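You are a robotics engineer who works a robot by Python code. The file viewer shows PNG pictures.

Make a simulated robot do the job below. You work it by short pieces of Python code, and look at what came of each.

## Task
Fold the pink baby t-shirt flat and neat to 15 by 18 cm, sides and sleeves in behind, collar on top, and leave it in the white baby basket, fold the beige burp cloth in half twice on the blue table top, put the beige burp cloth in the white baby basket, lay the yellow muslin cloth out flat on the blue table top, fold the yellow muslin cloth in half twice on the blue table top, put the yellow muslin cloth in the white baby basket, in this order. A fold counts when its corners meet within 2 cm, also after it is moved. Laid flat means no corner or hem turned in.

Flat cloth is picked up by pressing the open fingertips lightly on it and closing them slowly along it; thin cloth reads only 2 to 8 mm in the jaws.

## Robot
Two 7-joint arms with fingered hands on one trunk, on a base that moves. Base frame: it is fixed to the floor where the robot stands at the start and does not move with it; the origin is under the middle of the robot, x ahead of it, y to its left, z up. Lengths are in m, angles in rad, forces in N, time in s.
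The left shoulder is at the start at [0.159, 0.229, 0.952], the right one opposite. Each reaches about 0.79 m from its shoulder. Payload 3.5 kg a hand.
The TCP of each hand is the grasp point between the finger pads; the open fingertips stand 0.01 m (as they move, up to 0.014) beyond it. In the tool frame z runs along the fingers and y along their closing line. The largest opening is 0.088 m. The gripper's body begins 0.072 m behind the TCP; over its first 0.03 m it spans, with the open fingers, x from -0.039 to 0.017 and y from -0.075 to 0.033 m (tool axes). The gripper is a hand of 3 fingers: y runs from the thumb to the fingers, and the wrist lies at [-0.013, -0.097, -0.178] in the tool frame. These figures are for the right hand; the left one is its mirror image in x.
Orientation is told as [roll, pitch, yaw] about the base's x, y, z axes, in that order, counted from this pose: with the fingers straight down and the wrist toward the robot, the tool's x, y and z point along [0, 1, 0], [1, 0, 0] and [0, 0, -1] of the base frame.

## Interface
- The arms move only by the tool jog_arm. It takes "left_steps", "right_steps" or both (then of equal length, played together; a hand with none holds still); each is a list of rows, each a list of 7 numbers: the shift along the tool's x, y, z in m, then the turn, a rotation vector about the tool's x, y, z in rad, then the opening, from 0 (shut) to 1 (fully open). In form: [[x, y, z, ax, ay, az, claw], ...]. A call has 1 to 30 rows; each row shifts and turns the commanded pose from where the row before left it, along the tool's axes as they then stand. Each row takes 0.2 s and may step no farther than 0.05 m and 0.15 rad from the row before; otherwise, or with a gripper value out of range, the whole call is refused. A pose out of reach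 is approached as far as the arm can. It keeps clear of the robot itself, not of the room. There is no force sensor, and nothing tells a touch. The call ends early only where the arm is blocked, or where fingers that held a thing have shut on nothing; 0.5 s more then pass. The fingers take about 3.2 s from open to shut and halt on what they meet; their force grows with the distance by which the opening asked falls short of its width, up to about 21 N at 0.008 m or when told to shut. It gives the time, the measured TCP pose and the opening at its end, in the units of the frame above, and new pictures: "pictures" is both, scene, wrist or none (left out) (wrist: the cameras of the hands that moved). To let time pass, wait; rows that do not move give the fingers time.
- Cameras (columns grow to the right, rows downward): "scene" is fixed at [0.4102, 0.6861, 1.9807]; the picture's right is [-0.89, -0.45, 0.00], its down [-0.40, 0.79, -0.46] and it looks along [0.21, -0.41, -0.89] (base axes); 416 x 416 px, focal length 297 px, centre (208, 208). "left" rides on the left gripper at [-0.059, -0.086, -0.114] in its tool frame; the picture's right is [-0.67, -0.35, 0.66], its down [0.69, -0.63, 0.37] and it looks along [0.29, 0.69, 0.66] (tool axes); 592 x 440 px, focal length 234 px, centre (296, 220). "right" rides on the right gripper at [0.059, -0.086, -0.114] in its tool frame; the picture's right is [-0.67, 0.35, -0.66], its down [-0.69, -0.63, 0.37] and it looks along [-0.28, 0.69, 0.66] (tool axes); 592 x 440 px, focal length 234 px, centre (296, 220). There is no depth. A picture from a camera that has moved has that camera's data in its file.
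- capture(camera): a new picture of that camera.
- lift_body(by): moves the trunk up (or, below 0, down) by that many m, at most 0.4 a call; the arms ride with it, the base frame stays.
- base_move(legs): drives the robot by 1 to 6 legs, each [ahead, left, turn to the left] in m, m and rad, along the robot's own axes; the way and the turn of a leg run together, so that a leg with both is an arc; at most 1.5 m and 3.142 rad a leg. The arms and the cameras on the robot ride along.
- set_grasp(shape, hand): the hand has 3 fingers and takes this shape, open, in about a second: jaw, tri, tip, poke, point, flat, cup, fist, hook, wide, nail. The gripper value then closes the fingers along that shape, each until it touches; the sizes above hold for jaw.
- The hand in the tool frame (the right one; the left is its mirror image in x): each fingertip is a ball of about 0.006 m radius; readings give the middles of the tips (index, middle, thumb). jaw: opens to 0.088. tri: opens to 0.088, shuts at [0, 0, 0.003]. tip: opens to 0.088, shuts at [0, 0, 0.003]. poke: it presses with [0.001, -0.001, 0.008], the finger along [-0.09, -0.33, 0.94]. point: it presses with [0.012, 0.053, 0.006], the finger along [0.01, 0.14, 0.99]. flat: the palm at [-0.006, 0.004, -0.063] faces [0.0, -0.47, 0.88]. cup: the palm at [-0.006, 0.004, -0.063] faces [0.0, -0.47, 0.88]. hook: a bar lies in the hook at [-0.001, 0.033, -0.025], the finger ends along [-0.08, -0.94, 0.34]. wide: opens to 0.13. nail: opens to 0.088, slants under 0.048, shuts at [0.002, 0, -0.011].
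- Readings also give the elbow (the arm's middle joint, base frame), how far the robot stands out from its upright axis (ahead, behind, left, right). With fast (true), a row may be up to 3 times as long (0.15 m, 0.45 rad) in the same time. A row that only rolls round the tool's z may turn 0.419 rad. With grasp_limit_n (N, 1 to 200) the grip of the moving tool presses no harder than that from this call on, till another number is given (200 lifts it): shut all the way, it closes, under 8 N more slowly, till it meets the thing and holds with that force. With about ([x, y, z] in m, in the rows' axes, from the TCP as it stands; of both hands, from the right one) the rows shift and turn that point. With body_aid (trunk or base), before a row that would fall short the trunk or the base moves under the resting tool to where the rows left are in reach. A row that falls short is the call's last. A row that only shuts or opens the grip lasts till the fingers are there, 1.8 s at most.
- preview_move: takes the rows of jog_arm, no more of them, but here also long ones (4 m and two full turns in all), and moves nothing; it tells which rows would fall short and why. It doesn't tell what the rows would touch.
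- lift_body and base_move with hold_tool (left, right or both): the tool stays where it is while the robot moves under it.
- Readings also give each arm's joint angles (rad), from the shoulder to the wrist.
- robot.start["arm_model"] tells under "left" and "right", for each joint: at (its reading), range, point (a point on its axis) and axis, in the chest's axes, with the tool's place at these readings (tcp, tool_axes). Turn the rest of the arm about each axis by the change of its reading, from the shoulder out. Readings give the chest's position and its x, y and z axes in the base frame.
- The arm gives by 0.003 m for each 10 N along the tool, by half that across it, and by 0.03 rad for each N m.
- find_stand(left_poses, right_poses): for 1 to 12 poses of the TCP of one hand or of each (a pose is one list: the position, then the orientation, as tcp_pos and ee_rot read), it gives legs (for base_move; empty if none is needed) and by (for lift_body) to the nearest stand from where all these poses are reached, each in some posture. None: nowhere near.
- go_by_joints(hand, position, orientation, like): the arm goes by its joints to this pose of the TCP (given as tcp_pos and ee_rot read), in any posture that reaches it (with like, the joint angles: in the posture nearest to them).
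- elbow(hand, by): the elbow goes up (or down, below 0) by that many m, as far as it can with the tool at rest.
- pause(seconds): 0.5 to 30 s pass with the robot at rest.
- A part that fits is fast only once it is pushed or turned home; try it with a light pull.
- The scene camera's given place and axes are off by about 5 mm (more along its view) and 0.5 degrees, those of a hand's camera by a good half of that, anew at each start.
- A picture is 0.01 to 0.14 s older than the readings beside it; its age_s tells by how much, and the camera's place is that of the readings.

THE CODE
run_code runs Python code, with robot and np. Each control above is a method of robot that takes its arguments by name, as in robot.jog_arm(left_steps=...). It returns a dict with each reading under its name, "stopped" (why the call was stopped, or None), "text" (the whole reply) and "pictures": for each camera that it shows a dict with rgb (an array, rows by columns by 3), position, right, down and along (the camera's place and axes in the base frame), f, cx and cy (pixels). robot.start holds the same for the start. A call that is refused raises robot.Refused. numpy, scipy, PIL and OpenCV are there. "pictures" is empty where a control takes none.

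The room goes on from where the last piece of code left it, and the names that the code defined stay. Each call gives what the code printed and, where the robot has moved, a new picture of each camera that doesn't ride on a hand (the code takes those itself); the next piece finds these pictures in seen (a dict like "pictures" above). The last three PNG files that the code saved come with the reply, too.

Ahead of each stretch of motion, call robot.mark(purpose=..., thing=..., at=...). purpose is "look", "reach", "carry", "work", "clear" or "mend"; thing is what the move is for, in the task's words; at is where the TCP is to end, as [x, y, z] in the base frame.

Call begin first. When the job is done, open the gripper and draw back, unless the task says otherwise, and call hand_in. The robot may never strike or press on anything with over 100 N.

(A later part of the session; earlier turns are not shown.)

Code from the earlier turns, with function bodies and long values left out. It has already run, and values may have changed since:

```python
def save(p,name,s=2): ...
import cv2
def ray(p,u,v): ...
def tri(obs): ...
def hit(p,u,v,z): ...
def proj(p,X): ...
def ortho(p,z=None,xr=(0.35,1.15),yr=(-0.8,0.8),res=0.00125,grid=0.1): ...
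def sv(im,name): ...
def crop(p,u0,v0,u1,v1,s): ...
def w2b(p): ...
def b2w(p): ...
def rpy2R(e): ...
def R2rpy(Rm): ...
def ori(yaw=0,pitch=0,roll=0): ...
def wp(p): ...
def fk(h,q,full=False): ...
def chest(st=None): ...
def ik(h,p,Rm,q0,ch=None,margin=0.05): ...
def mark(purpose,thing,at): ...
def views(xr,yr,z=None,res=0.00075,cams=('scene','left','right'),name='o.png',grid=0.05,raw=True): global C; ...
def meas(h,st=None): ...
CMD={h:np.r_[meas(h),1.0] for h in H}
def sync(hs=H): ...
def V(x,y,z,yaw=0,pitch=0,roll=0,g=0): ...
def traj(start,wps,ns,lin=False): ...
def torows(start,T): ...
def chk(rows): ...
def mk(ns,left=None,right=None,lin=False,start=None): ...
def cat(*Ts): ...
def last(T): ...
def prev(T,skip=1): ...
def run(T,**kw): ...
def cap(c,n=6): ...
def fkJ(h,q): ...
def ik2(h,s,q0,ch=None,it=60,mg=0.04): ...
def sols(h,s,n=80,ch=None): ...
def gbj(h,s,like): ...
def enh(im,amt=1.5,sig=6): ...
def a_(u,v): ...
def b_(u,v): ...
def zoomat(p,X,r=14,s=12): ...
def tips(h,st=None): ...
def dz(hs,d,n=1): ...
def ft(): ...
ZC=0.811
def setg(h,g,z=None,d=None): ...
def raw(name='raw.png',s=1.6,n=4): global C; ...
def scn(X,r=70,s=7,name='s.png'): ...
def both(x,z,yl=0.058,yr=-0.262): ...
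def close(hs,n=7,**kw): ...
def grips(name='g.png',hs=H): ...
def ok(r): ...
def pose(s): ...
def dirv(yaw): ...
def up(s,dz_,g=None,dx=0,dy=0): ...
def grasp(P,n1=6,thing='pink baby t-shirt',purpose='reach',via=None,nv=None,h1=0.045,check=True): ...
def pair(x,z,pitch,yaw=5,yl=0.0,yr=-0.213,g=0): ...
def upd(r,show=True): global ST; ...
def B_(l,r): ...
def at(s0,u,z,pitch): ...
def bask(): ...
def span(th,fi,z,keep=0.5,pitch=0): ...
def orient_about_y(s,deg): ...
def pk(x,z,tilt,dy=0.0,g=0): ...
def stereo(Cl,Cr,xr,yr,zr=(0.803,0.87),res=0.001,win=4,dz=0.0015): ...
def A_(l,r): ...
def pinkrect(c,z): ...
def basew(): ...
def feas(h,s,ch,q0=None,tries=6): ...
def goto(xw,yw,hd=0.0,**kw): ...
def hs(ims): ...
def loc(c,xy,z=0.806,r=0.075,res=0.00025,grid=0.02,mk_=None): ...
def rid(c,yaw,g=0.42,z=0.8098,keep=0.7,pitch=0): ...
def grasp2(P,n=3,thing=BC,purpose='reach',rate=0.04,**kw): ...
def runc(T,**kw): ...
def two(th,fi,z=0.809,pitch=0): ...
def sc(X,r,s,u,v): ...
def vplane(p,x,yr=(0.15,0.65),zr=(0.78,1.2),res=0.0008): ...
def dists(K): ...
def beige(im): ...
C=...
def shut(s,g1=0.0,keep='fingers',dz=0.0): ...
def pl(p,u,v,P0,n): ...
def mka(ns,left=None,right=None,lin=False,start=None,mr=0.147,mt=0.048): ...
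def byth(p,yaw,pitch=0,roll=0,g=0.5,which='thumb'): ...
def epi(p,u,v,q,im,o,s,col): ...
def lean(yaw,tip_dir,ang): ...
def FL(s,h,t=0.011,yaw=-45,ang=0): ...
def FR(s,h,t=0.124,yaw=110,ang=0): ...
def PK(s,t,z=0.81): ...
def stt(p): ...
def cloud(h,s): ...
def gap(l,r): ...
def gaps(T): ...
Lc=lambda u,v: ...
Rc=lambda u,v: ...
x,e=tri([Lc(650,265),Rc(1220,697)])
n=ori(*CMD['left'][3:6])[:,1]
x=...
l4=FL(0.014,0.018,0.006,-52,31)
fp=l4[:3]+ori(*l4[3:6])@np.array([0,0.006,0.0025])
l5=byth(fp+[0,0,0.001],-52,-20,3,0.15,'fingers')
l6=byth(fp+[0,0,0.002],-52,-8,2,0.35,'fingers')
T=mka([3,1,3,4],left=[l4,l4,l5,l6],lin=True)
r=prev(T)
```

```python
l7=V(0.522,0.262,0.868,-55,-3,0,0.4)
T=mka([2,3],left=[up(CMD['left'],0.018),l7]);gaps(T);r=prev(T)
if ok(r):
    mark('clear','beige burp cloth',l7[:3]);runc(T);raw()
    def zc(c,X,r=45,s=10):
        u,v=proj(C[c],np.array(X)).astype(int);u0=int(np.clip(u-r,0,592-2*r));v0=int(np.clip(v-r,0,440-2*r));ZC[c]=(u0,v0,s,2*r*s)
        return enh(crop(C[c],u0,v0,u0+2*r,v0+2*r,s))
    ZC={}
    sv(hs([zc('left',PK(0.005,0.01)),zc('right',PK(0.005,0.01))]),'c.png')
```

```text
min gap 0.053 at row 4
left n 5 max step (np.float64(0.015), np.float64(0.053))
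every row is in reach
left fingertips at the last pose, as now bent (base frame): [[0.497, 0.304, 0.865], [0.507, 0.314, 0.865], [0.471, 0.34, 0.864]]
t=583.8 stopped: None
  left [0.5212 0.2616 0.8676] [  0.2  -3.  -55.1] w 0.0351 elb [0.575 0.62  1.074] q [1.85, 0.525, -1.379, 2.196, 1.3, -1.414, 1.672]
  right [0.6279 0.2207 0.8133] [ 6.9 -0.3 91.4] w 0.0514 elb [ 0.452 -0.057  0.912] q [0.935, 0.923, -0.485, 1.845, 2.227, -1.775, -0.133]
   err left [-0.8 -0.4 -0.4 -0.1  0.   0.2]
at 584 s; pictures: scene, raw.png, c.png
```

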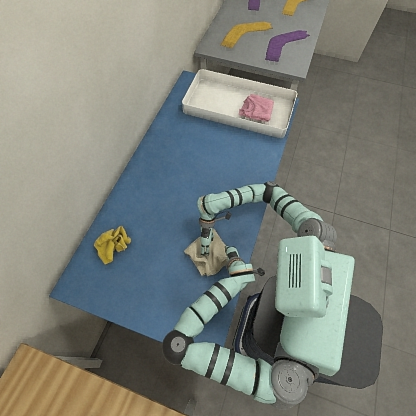

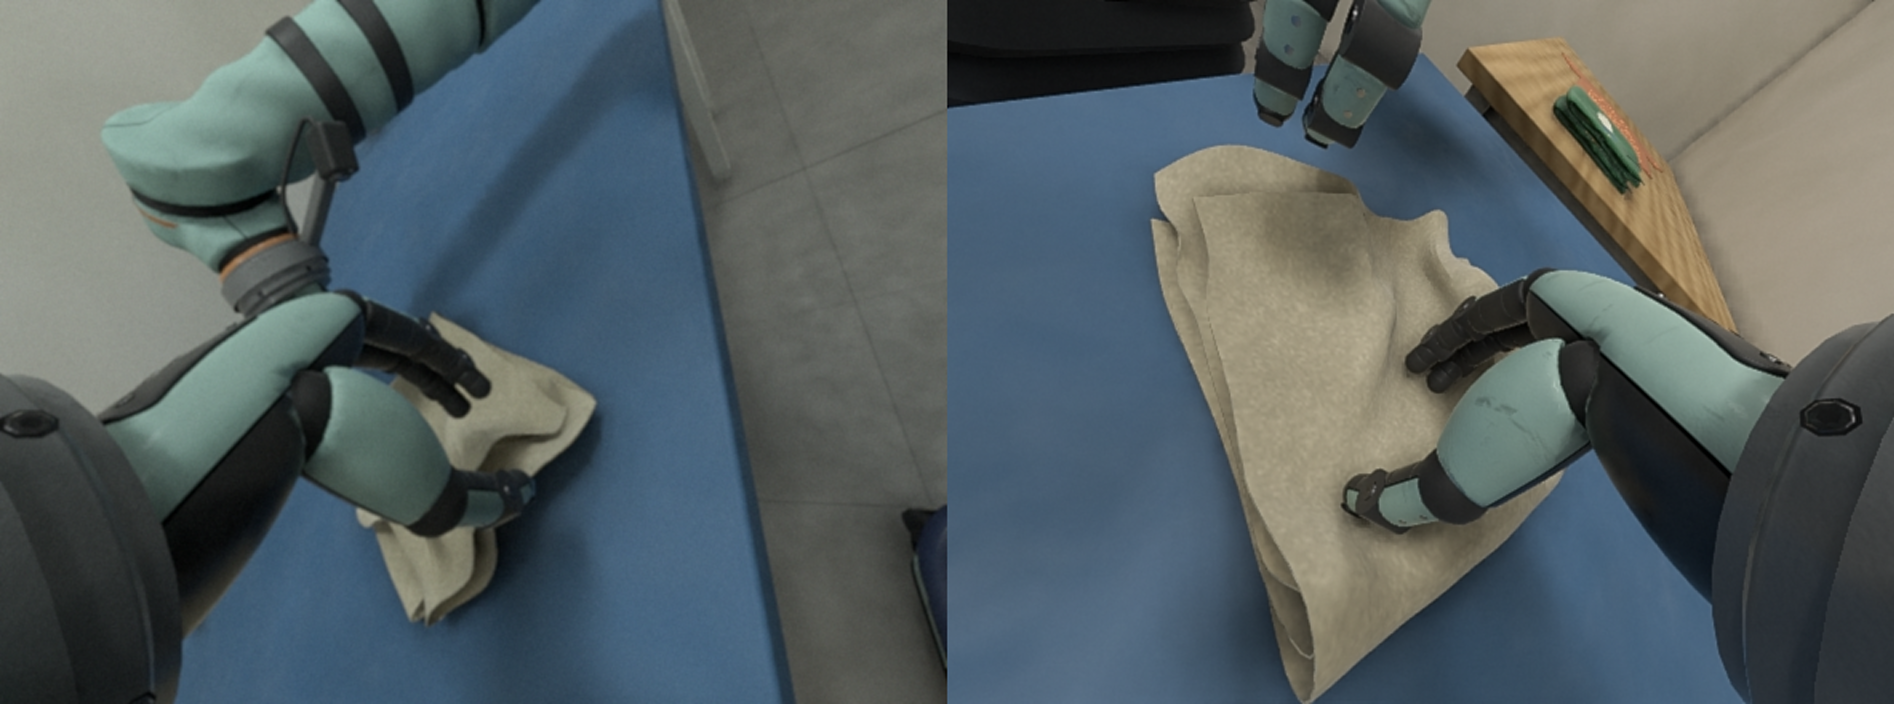

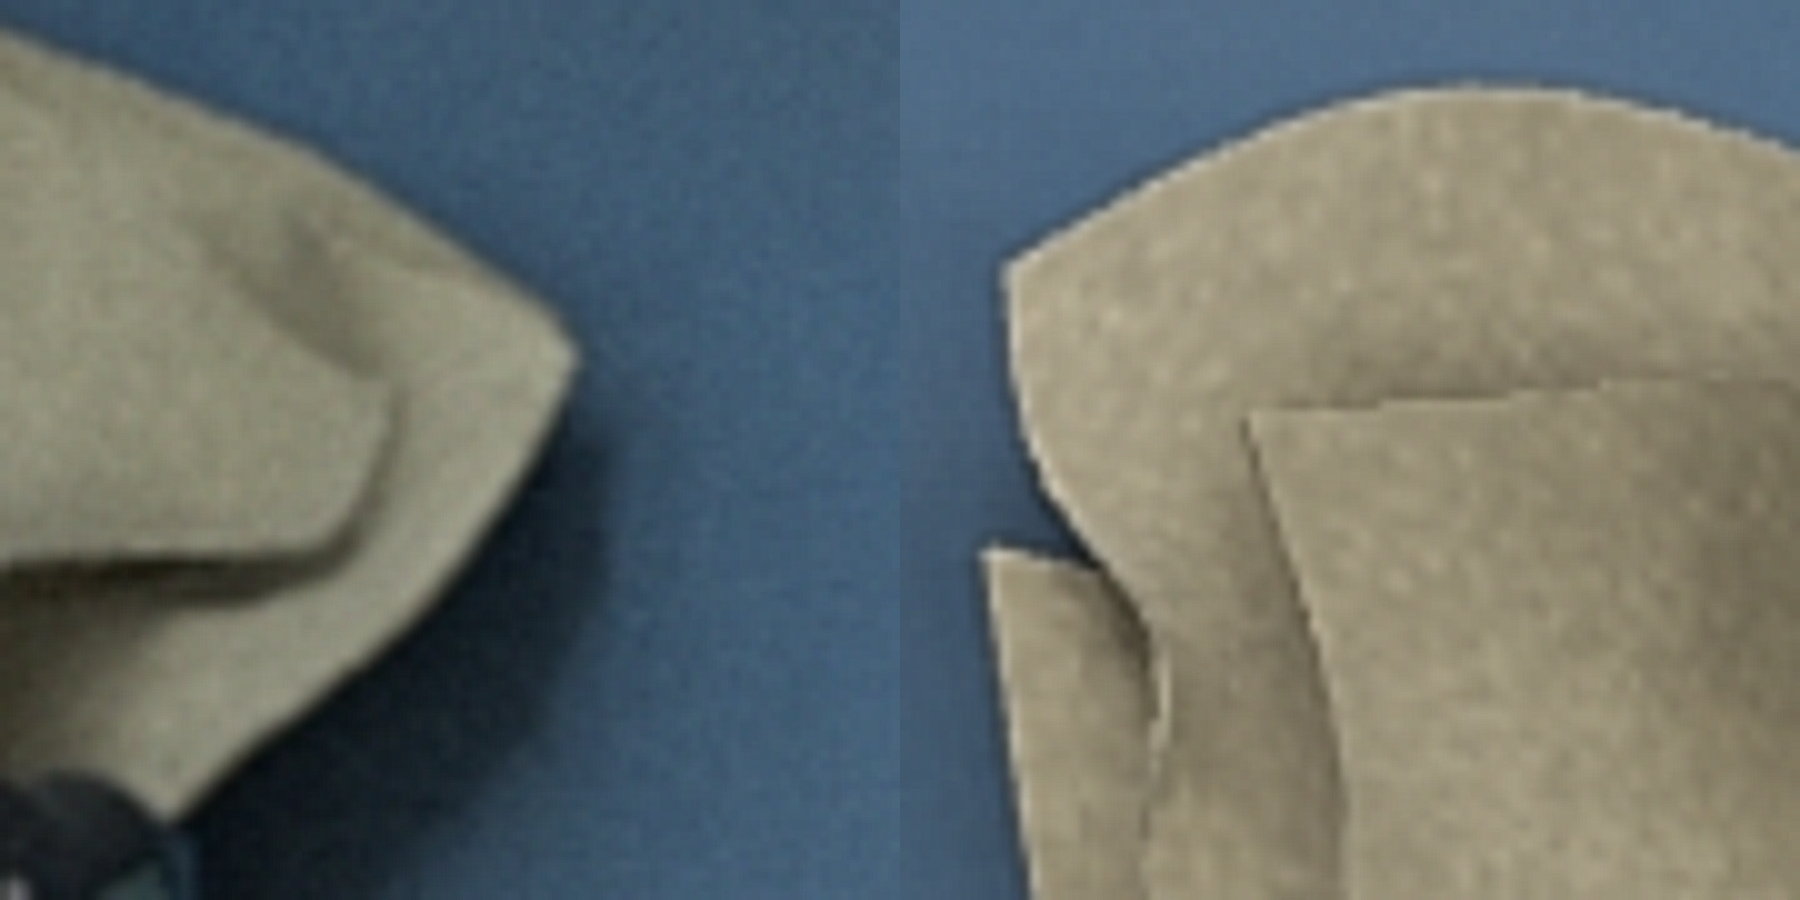

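```python
def zl(u,v): u0,v0,s,w=ZC['left'];return (C['left'],u0+u/s,v0+v/s)
def zr(u,v): u0,v0,s,w=ZC['right'];return (C['right'],u0+(u-ZC['left'][3])/s,v0+v/s)
D_,e=tri([zl(580,355),zr(1005,265)]);print('D',D_,e,stt(D_))
for uv in [(392,380),(370,375),(340,545)]:
    B_,e=tri([zl(*uv),zr(1250,412)]);print('B',uv,B_,e,stt(B_))
A_=hit(*zr(985,550),0.804);print('A',A_,stt(A_))
x,e=tri([zl(340,700),zr(1500,90)]);print('Dedge',x,e,stt(x))
sv(hs([loc(c,(0.55,0.25),z=0.812,r=0.09,res=0.0003,mk_=[PK(0,0)]) for c in ('left','right','scene')]),'o.png')
```

```text
D [0.499  0.2359 0.8134] [0.0029, 0.0029] (-0.0001, -0.0057)
B (392, 380) [0.5139 0.2373 0.8162] [0.0027, 0.0027] (0.0097, 0.0056)
B (370, 375) [0.5148 0.2368 0.8173] [0.0032, 0.0032] (0.0108, 0.0059)
B (340, 545) [0.5152 0.2455 0.8132] [0.0089, 0.0089] (0.0049, 0.0125)
A [0.5063 0.224  0.804 ] (0.0135, -0.0092)
Dedge [0.5087 0.264  0.8274] [0.0051, 0.0051] (-0.0126, 0.0212)
at 584 s; pictures: o.png
```

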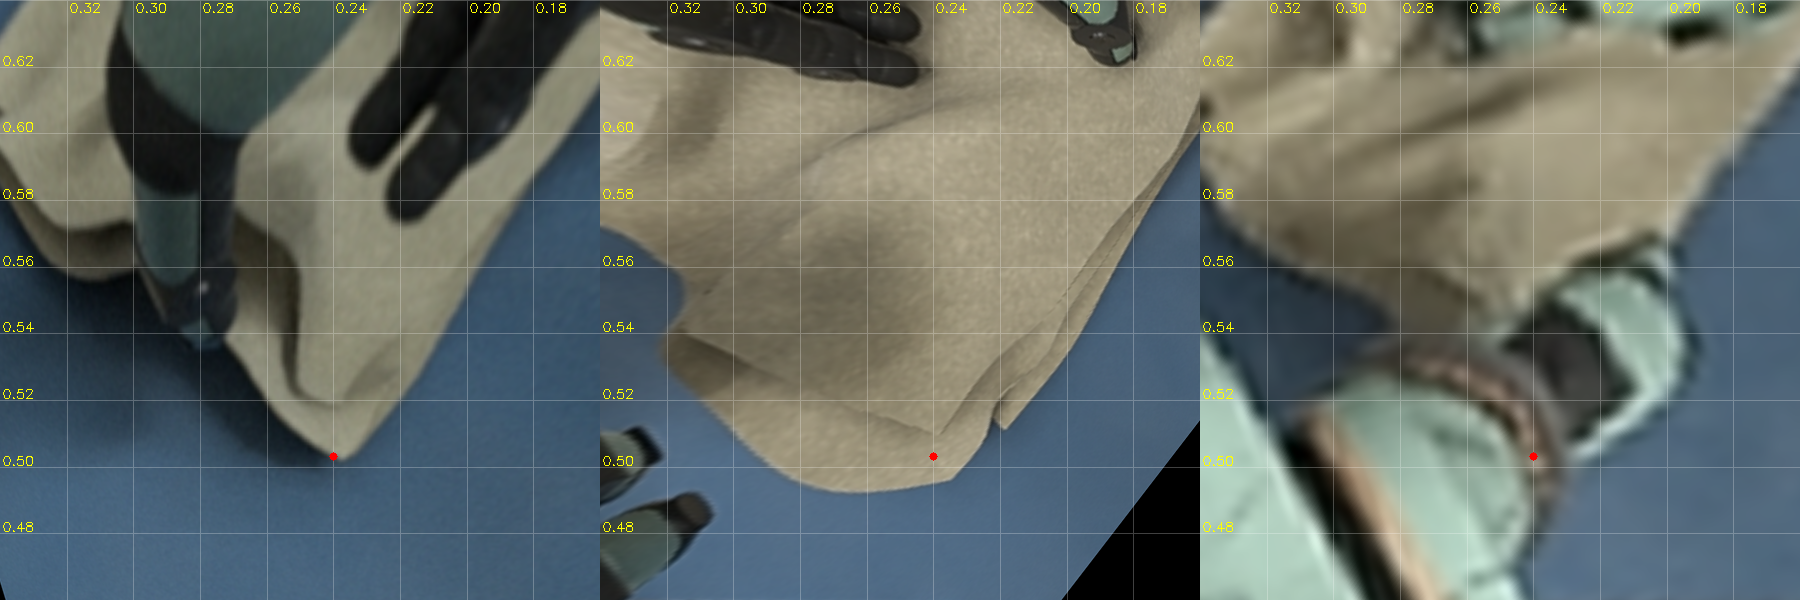

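```python
pf=np.r_[PK(0.016,0.013)[:2],0.8115]
lp=byth(pf,-60,2,0,0.3,'fingers');print(lp)
rup=up(CMD['right'],0.05,g=0.6,dx=0.0,dy=-0.01)
T=mka([3,3,2,2,3],left=[up(lp,0.028,dx=0.004,dy=-0.004),lp,lp,up(lp,0.018),up(lp,0.055,dx=-0.003,dy=0.022)],right=[CMD['right']]*3+[up(CMD['right'],0.018),rup]);gaps(T);r=prev(T)
if ok(r):
    mark('work','beige burp cloth',lp[:3]);runc(T);robot.pause(seconds=0.8);raw()
    sv(hs([zc('left',PK(0.005,0.01)),zc('right',PK(0.005,0.01))]),'c.png')
```

```text
[  0.514    0.2548   0.8147 -60.       2.       0.       0.3   ]
min gap 0.054 at row 0
left n 13 max step (np.float64(0.019), np.float64(0.059))
right n 13 max step (np.float64(0.014), np.float64(0.0))
every row is in reach
left fingertips at the last pose, as now bent (base frame): [[0.483, 0.315, 0.865], [0.494, 0.324, 0.865], [0.46, 0.357, 0.867]]
right fingertips at the last pose, as now bent (base frame): [[0.587, 0.316, 0.859], [0.601, 0.319, 0.859], [0.602, 0.254, 0.861]]
t=586.8 stopped: None
  left [0.511  0.2765 0.8684] [ -0.3   1.9 -59.9] w 0.0262 elb [0.574 0.63  1.083] q [1.871, 0.564, -1.37, 2.201, 1.429, -1.36, 1.525]
  right [0.6281 0.2108 0.8622] [ 6.9 -0.2 91.4] w 0.0521 elb [ 0.461 -0.067  0.943] q [1.019, 0.998, -0.463, 1.864, 2.358, -1.827, -0.056]
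   err left [ 0.  -0.3 -1.3  0.1 -0.1 -0.3]
   err right [ 1.  -0.1 -0.8  0.2 -0.2 -0.1]
at 588 s; pictures: scene, raw.png, c.png
```

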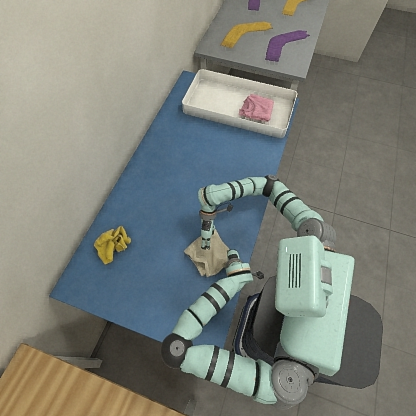

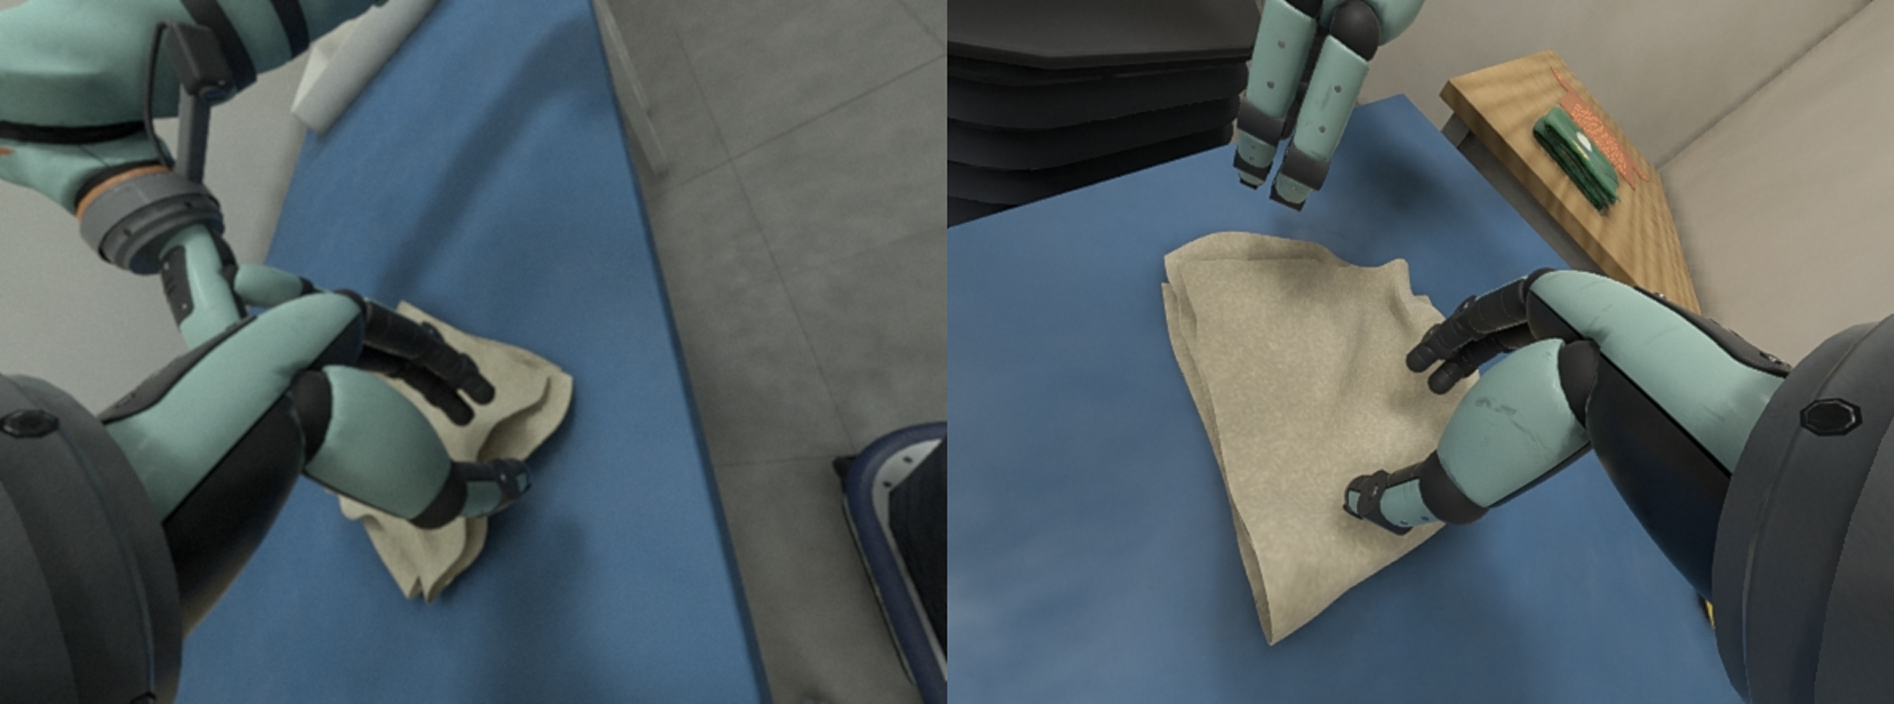

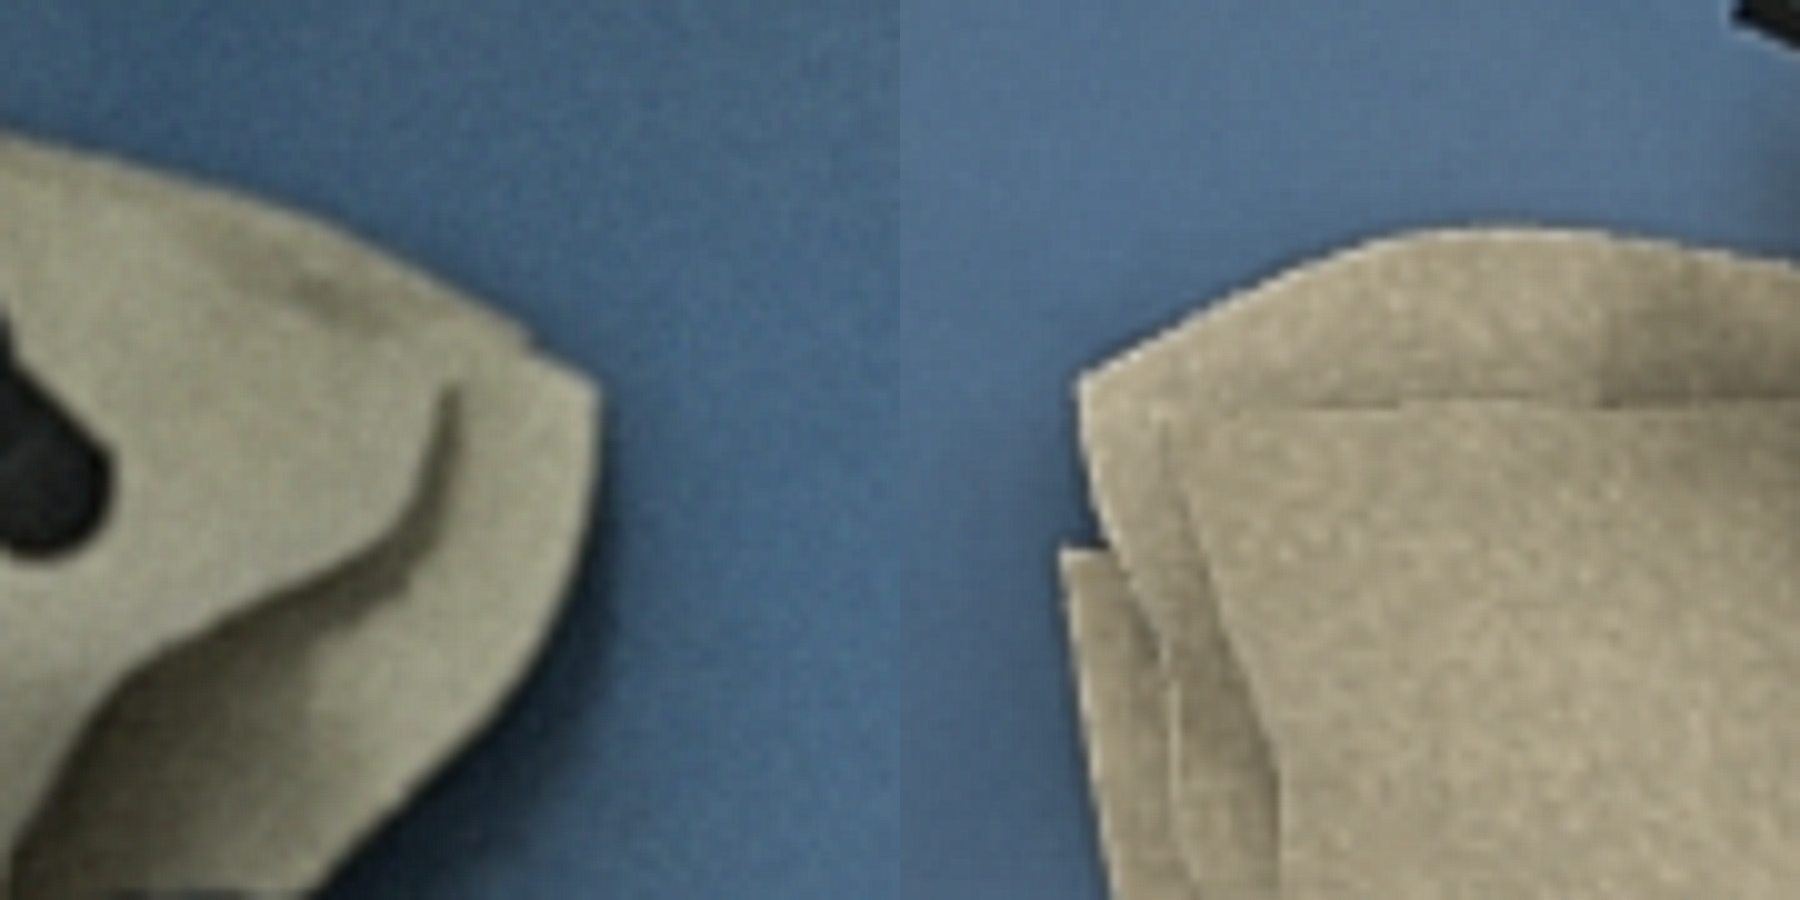

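```python
K={}
for k,(a,b) in dict(A=((535,335),(1060,550)),D=((600,388),(1078,378)),B=((447,375),(1160,412))).items():
    K[k],e=tri([zl(*a),zr(*b)]);print(k,e)
K['C']=K['A']+[0.008,-0.001,0.002]
dists(K)
ims=[loc(c,(0.615,0.24),z=0.810,r=0.15,res=0.0005,grid=0.05) for c in ('scene','left','right')]
sv(hs(ims),'o.png');scn([0.6,0.25,0.81],r=45,s=10)
```

```text
A [0.0029, 0.0029]
D [0.0028, 0.0028]
B [0.0038, 0.0038]
{'A': array([0.5069, 0.2278, 0.8006]), 'D': array([0.4986, 0.2371, 0.8064]), 'B': array([0.5082, 0.2352, 0.8142]), 'C': array([0.5149, 0.2268, 0.8026])}
{'AD': (np.float64(1.38), np.float64(1.25)), 'AB': (np.float64(1.56), np.float64(0.75)), 'AC': (np.float64(0.83), np.float64(0.81)), 'DB': (np.float64(1.26), np.float64(0.99)), 'DC': (np.float64(1.97), np.float64(1.93)), 'BC': (np.float64(1.58), np.float64(1.07))}
at 588 s; pictures: o.png, s.png
```

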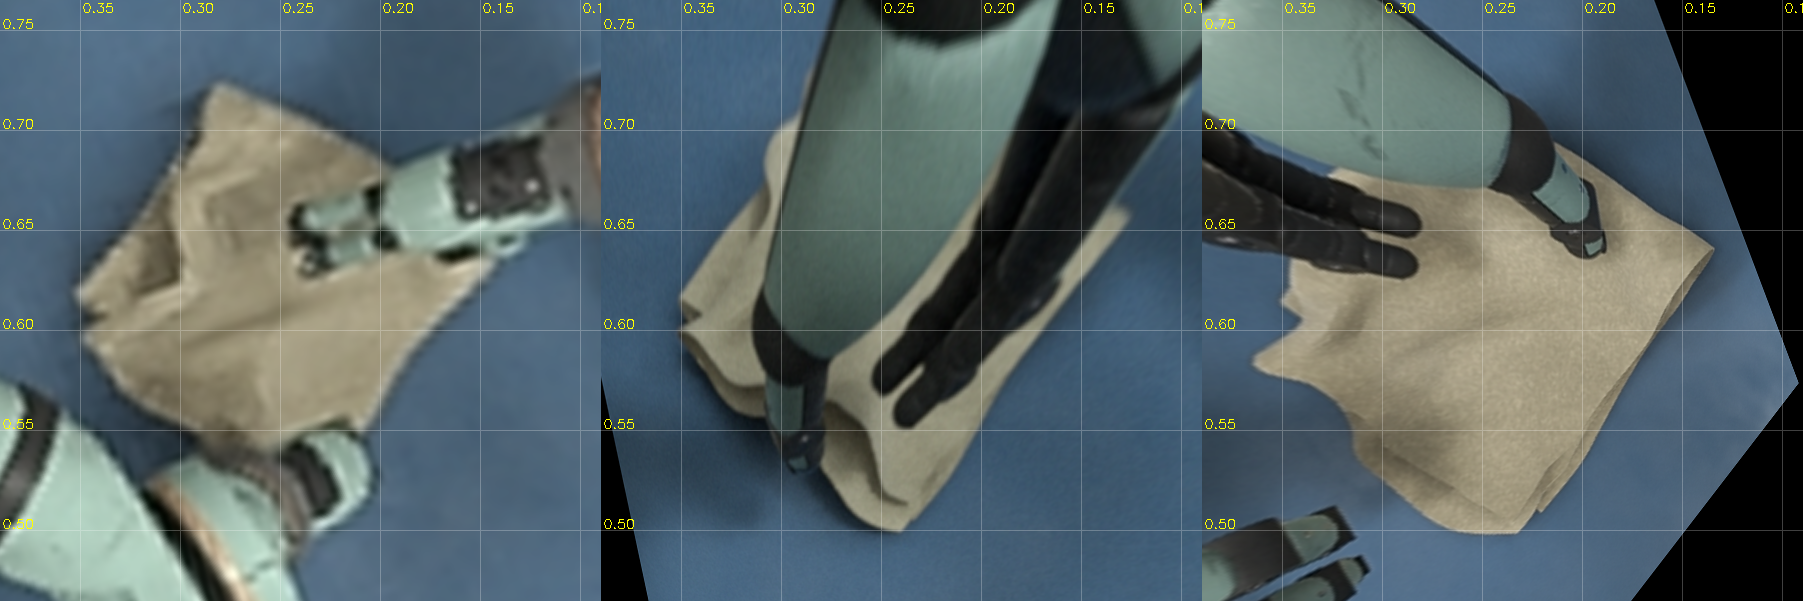

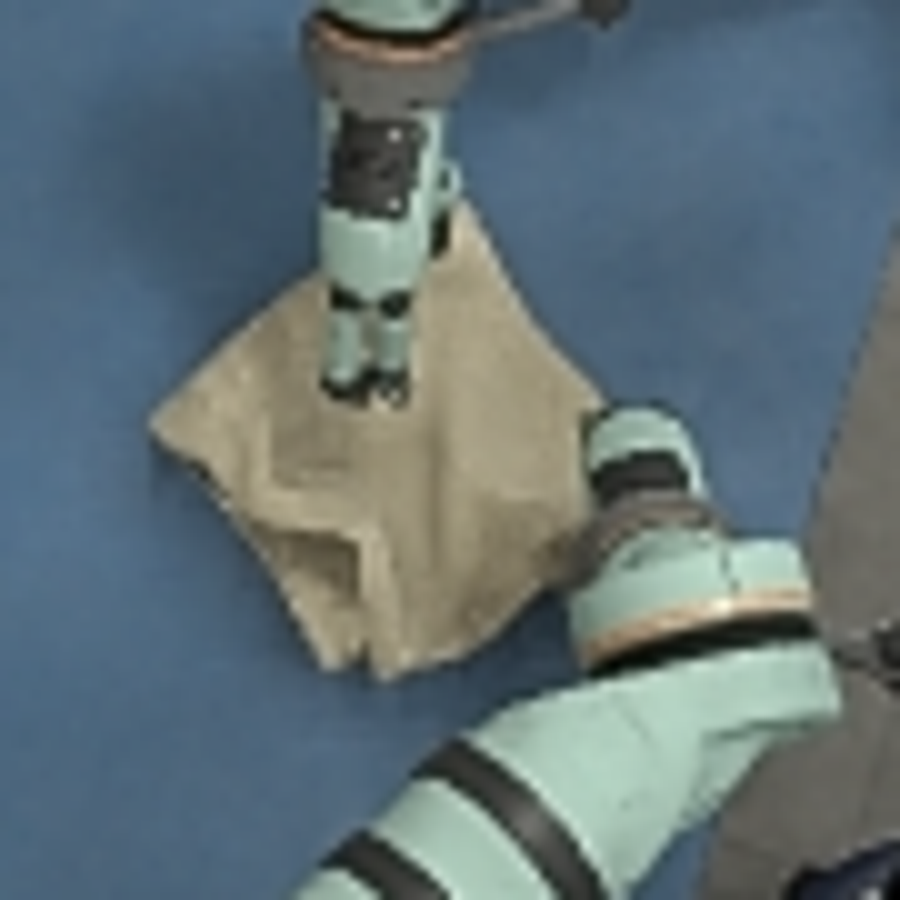

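```python
sv(hs([zc('left',[0.61,0.335,0.81]),zc('right',[0.61,0.335,0.81])]),'c.png')
u,v=proj(C['right'],K['A']).astype(int)
Cr=cap('right',16)
im=crop(Cr,u-15,v-25,u+35,v+45,14).astype(float);im=np.clip((im-110)*3+110,0,255).astype(np.uint8);sv(enh(im,1.5,12),'d.png')
```

```text
at 588 s; pictures: c.png, d.png
```

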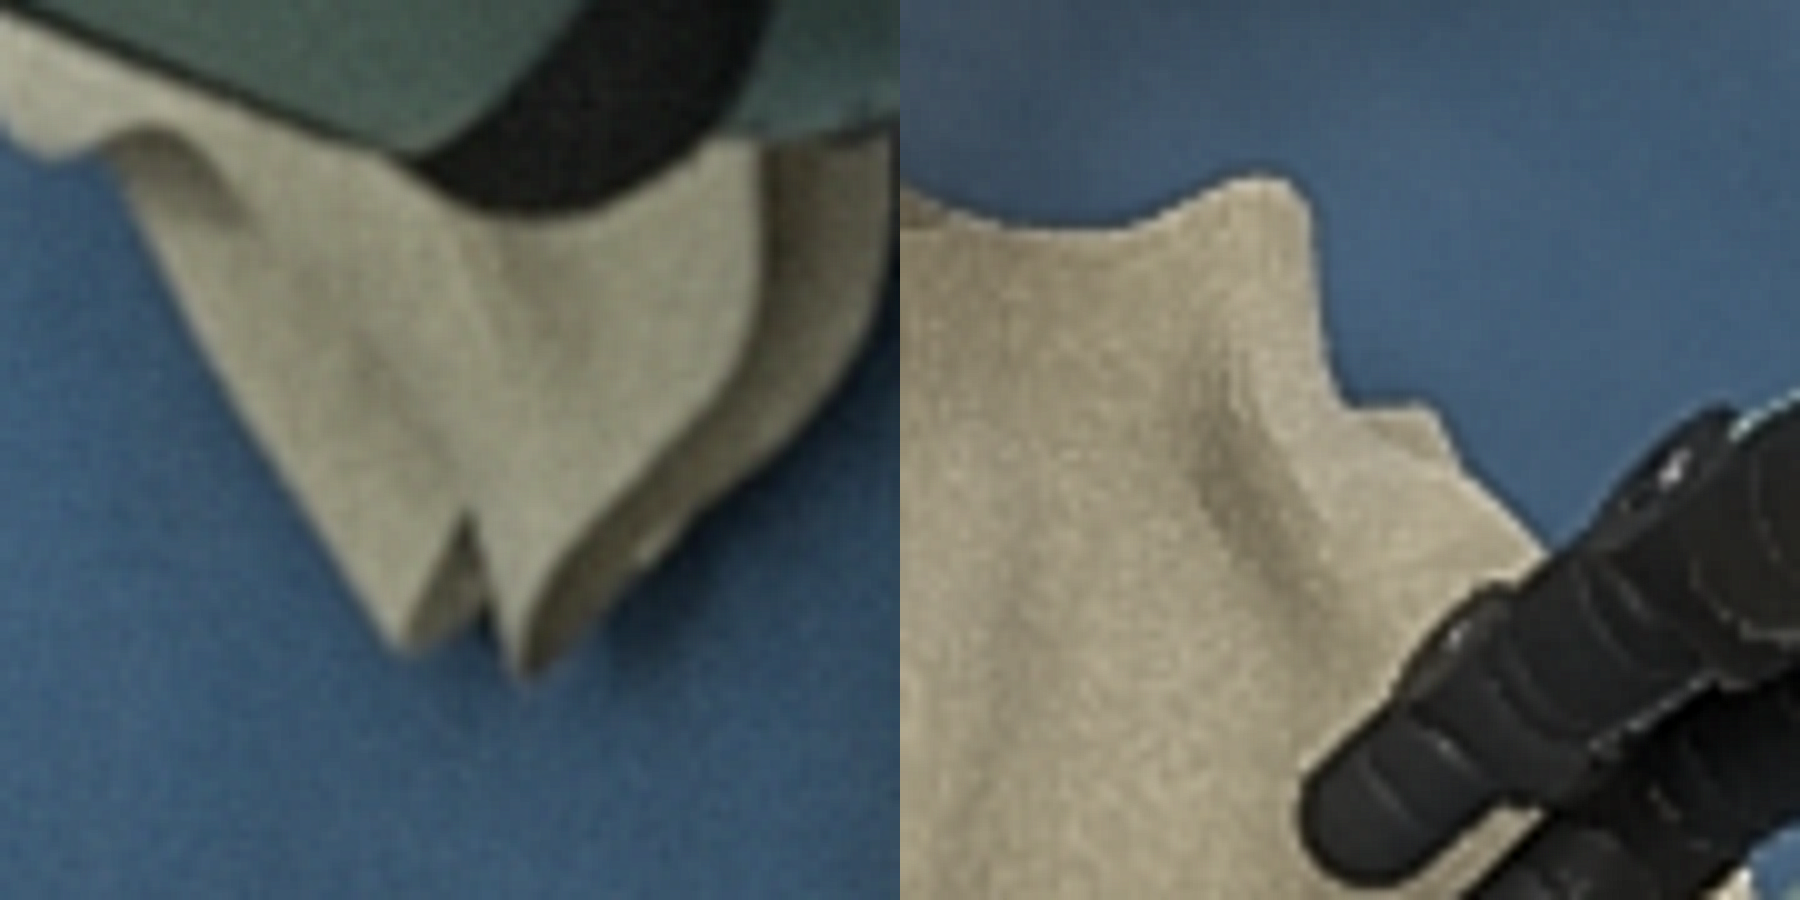

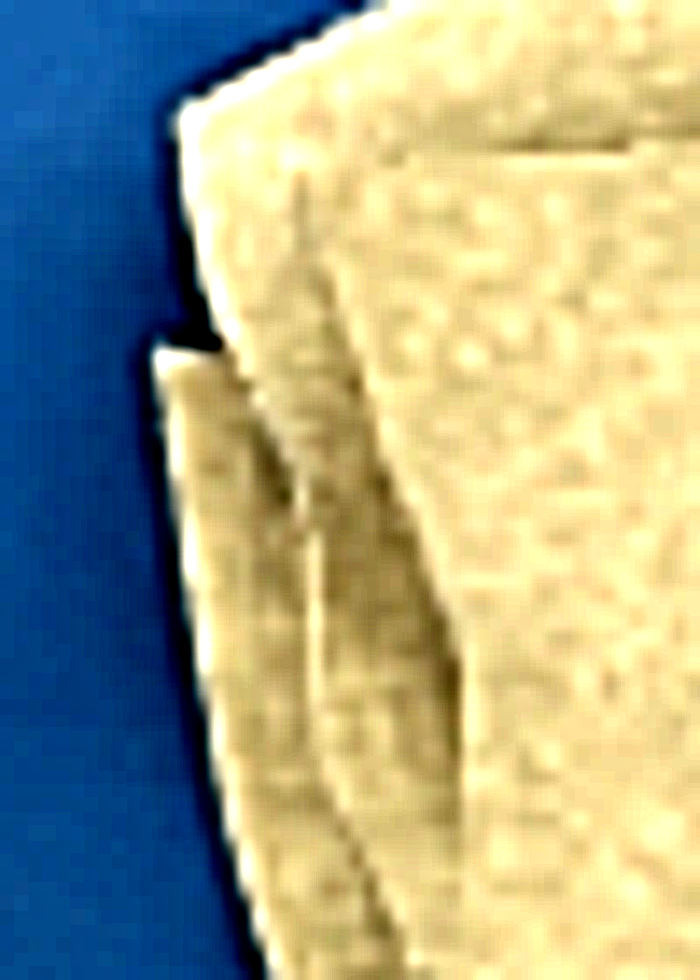

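```python
M2,e=tri([zl(527,680),zr(1290,185)]);print(M2,e,stt(M2))
M1,e=tri([zl(403,650),zr(1430,410)]);print(M1,e,stt(M1))
print(np.linalg.norm(M1-M2),np.linalg.norm((M1-M2)[:2]))
a=hit(Cr,u-15+155/14,v-25+345/14,0.8035);c=hit(Cr,u-15+255/14,v-25+400/14,0.805);print(a,c,c-a)
d=hit(Cr,u-15+178/14,v-25+105/14,0.8093);print(d,d-c,np.linalg.norm(d-c))
```

```text
[0.5845 0.3487 0.8226] [0.0011, 0.0011] (-0.0169, 0.1348)
[0.6143 0.3509 0.8104] [0.0005, 0.0005] (0.0031, 0.1571)
0.03233430910355816 0.02994057937347494
[0.5059 0.2245 0.8035] [0.5118 0.2248 0.805 ] [0.0059 0.0003 0.0015]
[0.4978 0.2335 0.8093] [-0.014   0.0087  0.0043] 0.017025221763632085
at 588 s; pictures: none, as the robot has not moved
```

```python
lpin=two(PK(0.024,0.010)[:2],PK(0.085,0.028)[:2],z=0.8135);print(lpin)
rh=V(0.672,0.312,0.875,108,0,0,0.6)
T=mka([4,3,2],left=[up(lpin,0.045,dx=-0.012,dy=0.012),up(lpin,0.012),lpin],right=[V(0.66,0.275,0.875,101,0,3,0.6),rh,rh]);gaps(T);r=prev(T)
if ok(r):
    mark('reach','beige burp cloth',rh[:3]);runc(T);ft();raw();scn([0.63,0.28,0.81],r=40,s=11)
```

```text
[  0.5554   0.2158   0.8135 -27.5596   0.       0.       0.5864]
min gap 0.051 at row 4
left n 11 max step (np.float64(0.015), np.float64(0.137))
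right n 11 max step (np.float64(0.016), np.float64(0.056))
every row is in reach
left fingertips at the last pose, as now bent (base frame): [[0.541, 0.27, 0.809], [0.546, 0.284, 0.809], [0.506, 0.289, 0.81]]
right fingertips at the last pose, as now bent (base frame): [[0.612, 0.419, 0.871], [0.625, 0.425, 0.872], [0.644, 0.362, 0.873]]
t=590.1 stopped: None
  left [0.5557 0.2151 0.8126] [ -0.1   0.1 -27.7] w 0.0506 elb [0.566 0.533 1.071] q [1.937, 0.244, -1.545, 1.862, 1.358, -1.59, 2.183]
  right [0.6732 0.3117 0.875 ] [ -0.1  -0.1 108.2] w 0.0521 elb [0.53  0.027 0.95 ] q [1.29, 0.695, -0.613, 1.602, 2.307, -1.92, -0.225]
   err left [ 0.3 -0.7 -0.9 -0.2  0.1 -0.1]
   err right [ 1.2 -0.3  0.   0.2 -0.1 -0.1]
   left [-0.0053  0.0314  0.0031  0.009   0.0318  0.0033 -0.0002 -0.0318  0.0022] tipz [0.8094 0.8092 0.8105]
   right [ 0.0049  0.0324  0.0043 -0.0092  0.032   0.0036 -0.0001 -0.033   0.0016] tipz [0.8708 0.8715 0.8733]
at 590 s; pictures: scene, raw.png, s.png
```

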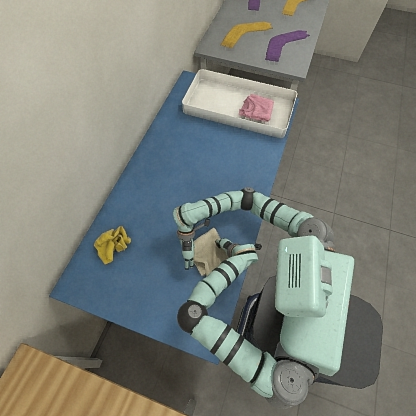

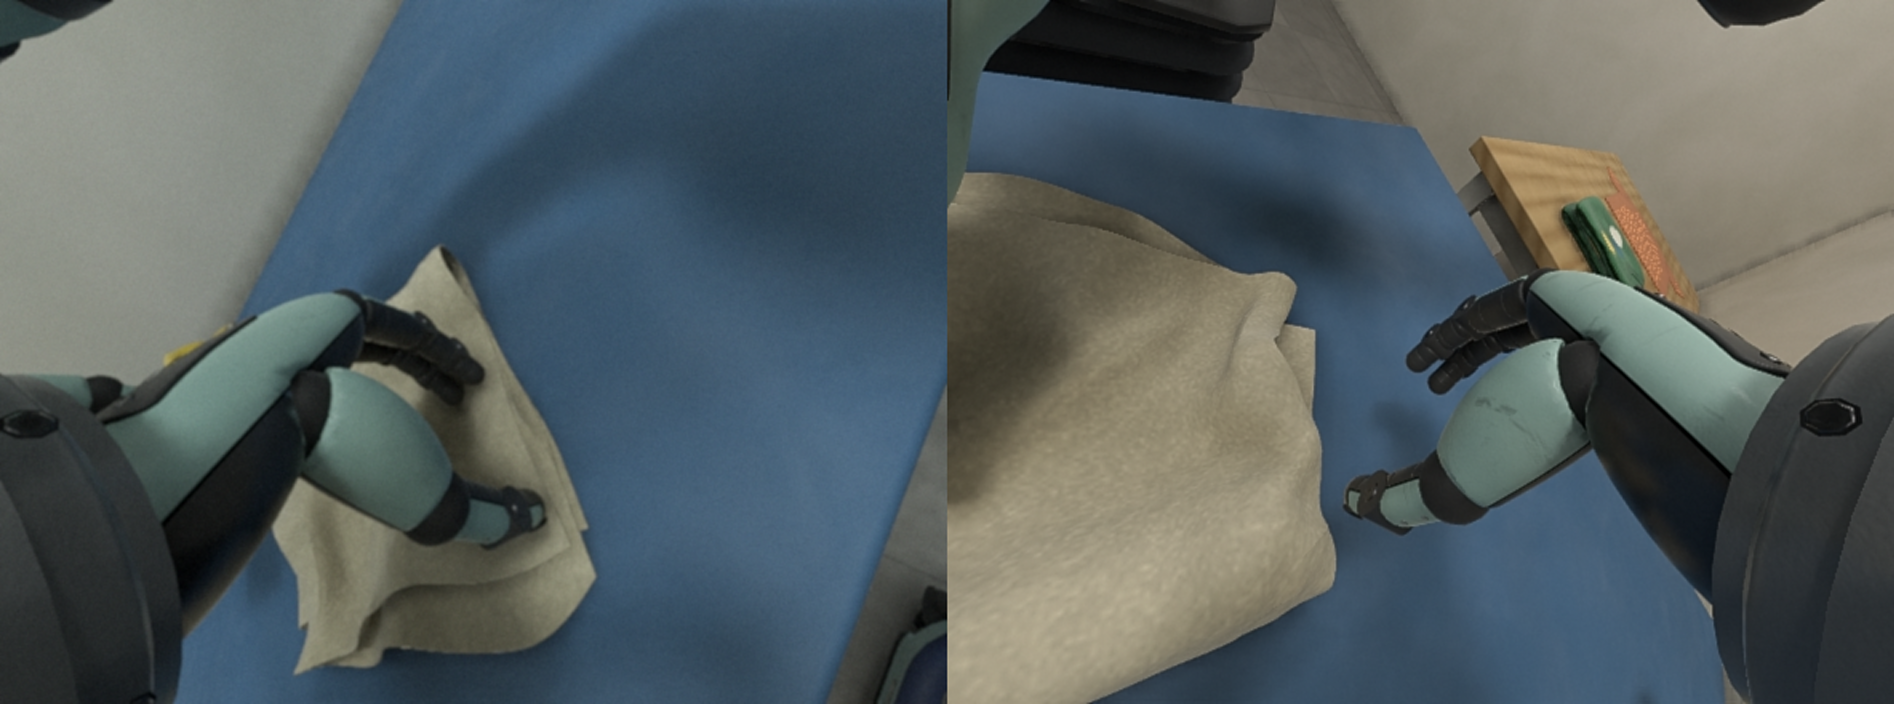

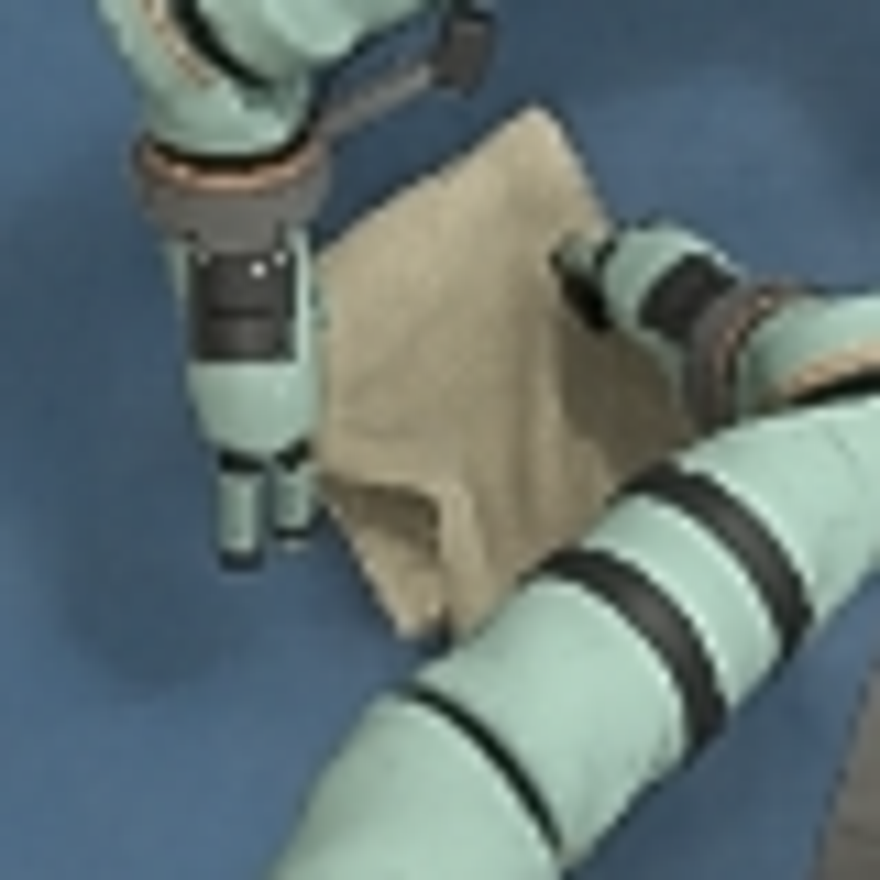

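```python
C2=cap('right',12)
xr=(0.53,0.75);yr=(0.15,0.39)
Z,S=stereo(Cr,C2,xr,yr,zr=(0.803,0.85),res=0.0005,win=6,dz=0.001)
import matplotlib
from matplotlib import cm
im=(cm.turbo((Z-0.803)/0.045)[...,:3]*255).astype(np.uint8);im[S<0.45]=0
o1=ortho(C2,z=0.818,xr=xr,yr=yr,res=0.0005,grid=0.02);o2=ortho(C['left'],z=0.818,xr=xr,yr=yr,res=0.0005,grid=0.02);o3=ortho(C['scene'],z=0.818,xr=xr,yr=yr,res=0.0005,grid=0.02)
sv(hs([im,o1,o2,o3]),'o.png')
sv(hs([enh(crop(C['left'],160,280,400,440,4)),enh(crop(C2,60,110,290,420,3))]),'c.png')
```

```text
Traceback (most recent call last):
  File "code241", line 4, in <module>
    import matplotlib
ModuleNotFoundError: No module named 'matplotlib'
at 590 s; pictures: none, as the robot has not moved
```

```python
def cmap(Z,S,z0=0.803,dz=0.045,th=0.45):
    im=cv2.applyColorMap(np.clip((Z-z0)/dz*255,0,255).astype(np.uint8),cv2.COLORMAP_JET)[...,::-1].copy();im[S<th]=0;return im
im=cmap(Z,S)
o1=ortho(C2,z=0.818,xr=xr,yr=yr,res=0.0005,grid=0.02);o2=ortho(C['left'],z=0.818,xr=xr,yr=yr,res=0.0005,grid=0.02);o3=ortho(C['scene'],z=0.818,xr=xr,yr=yr,res=0.0005,grid=0.02)
sv(hs([im,o1,o2,o3]),'o.png')
sv(hs([enh(crop(C['left'],160,280,400,440,4)),enh(crop(C2,60,110,290,420,3))]),'c.png')
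```

```text
at 590 s; pictures: o.png, c.png
```

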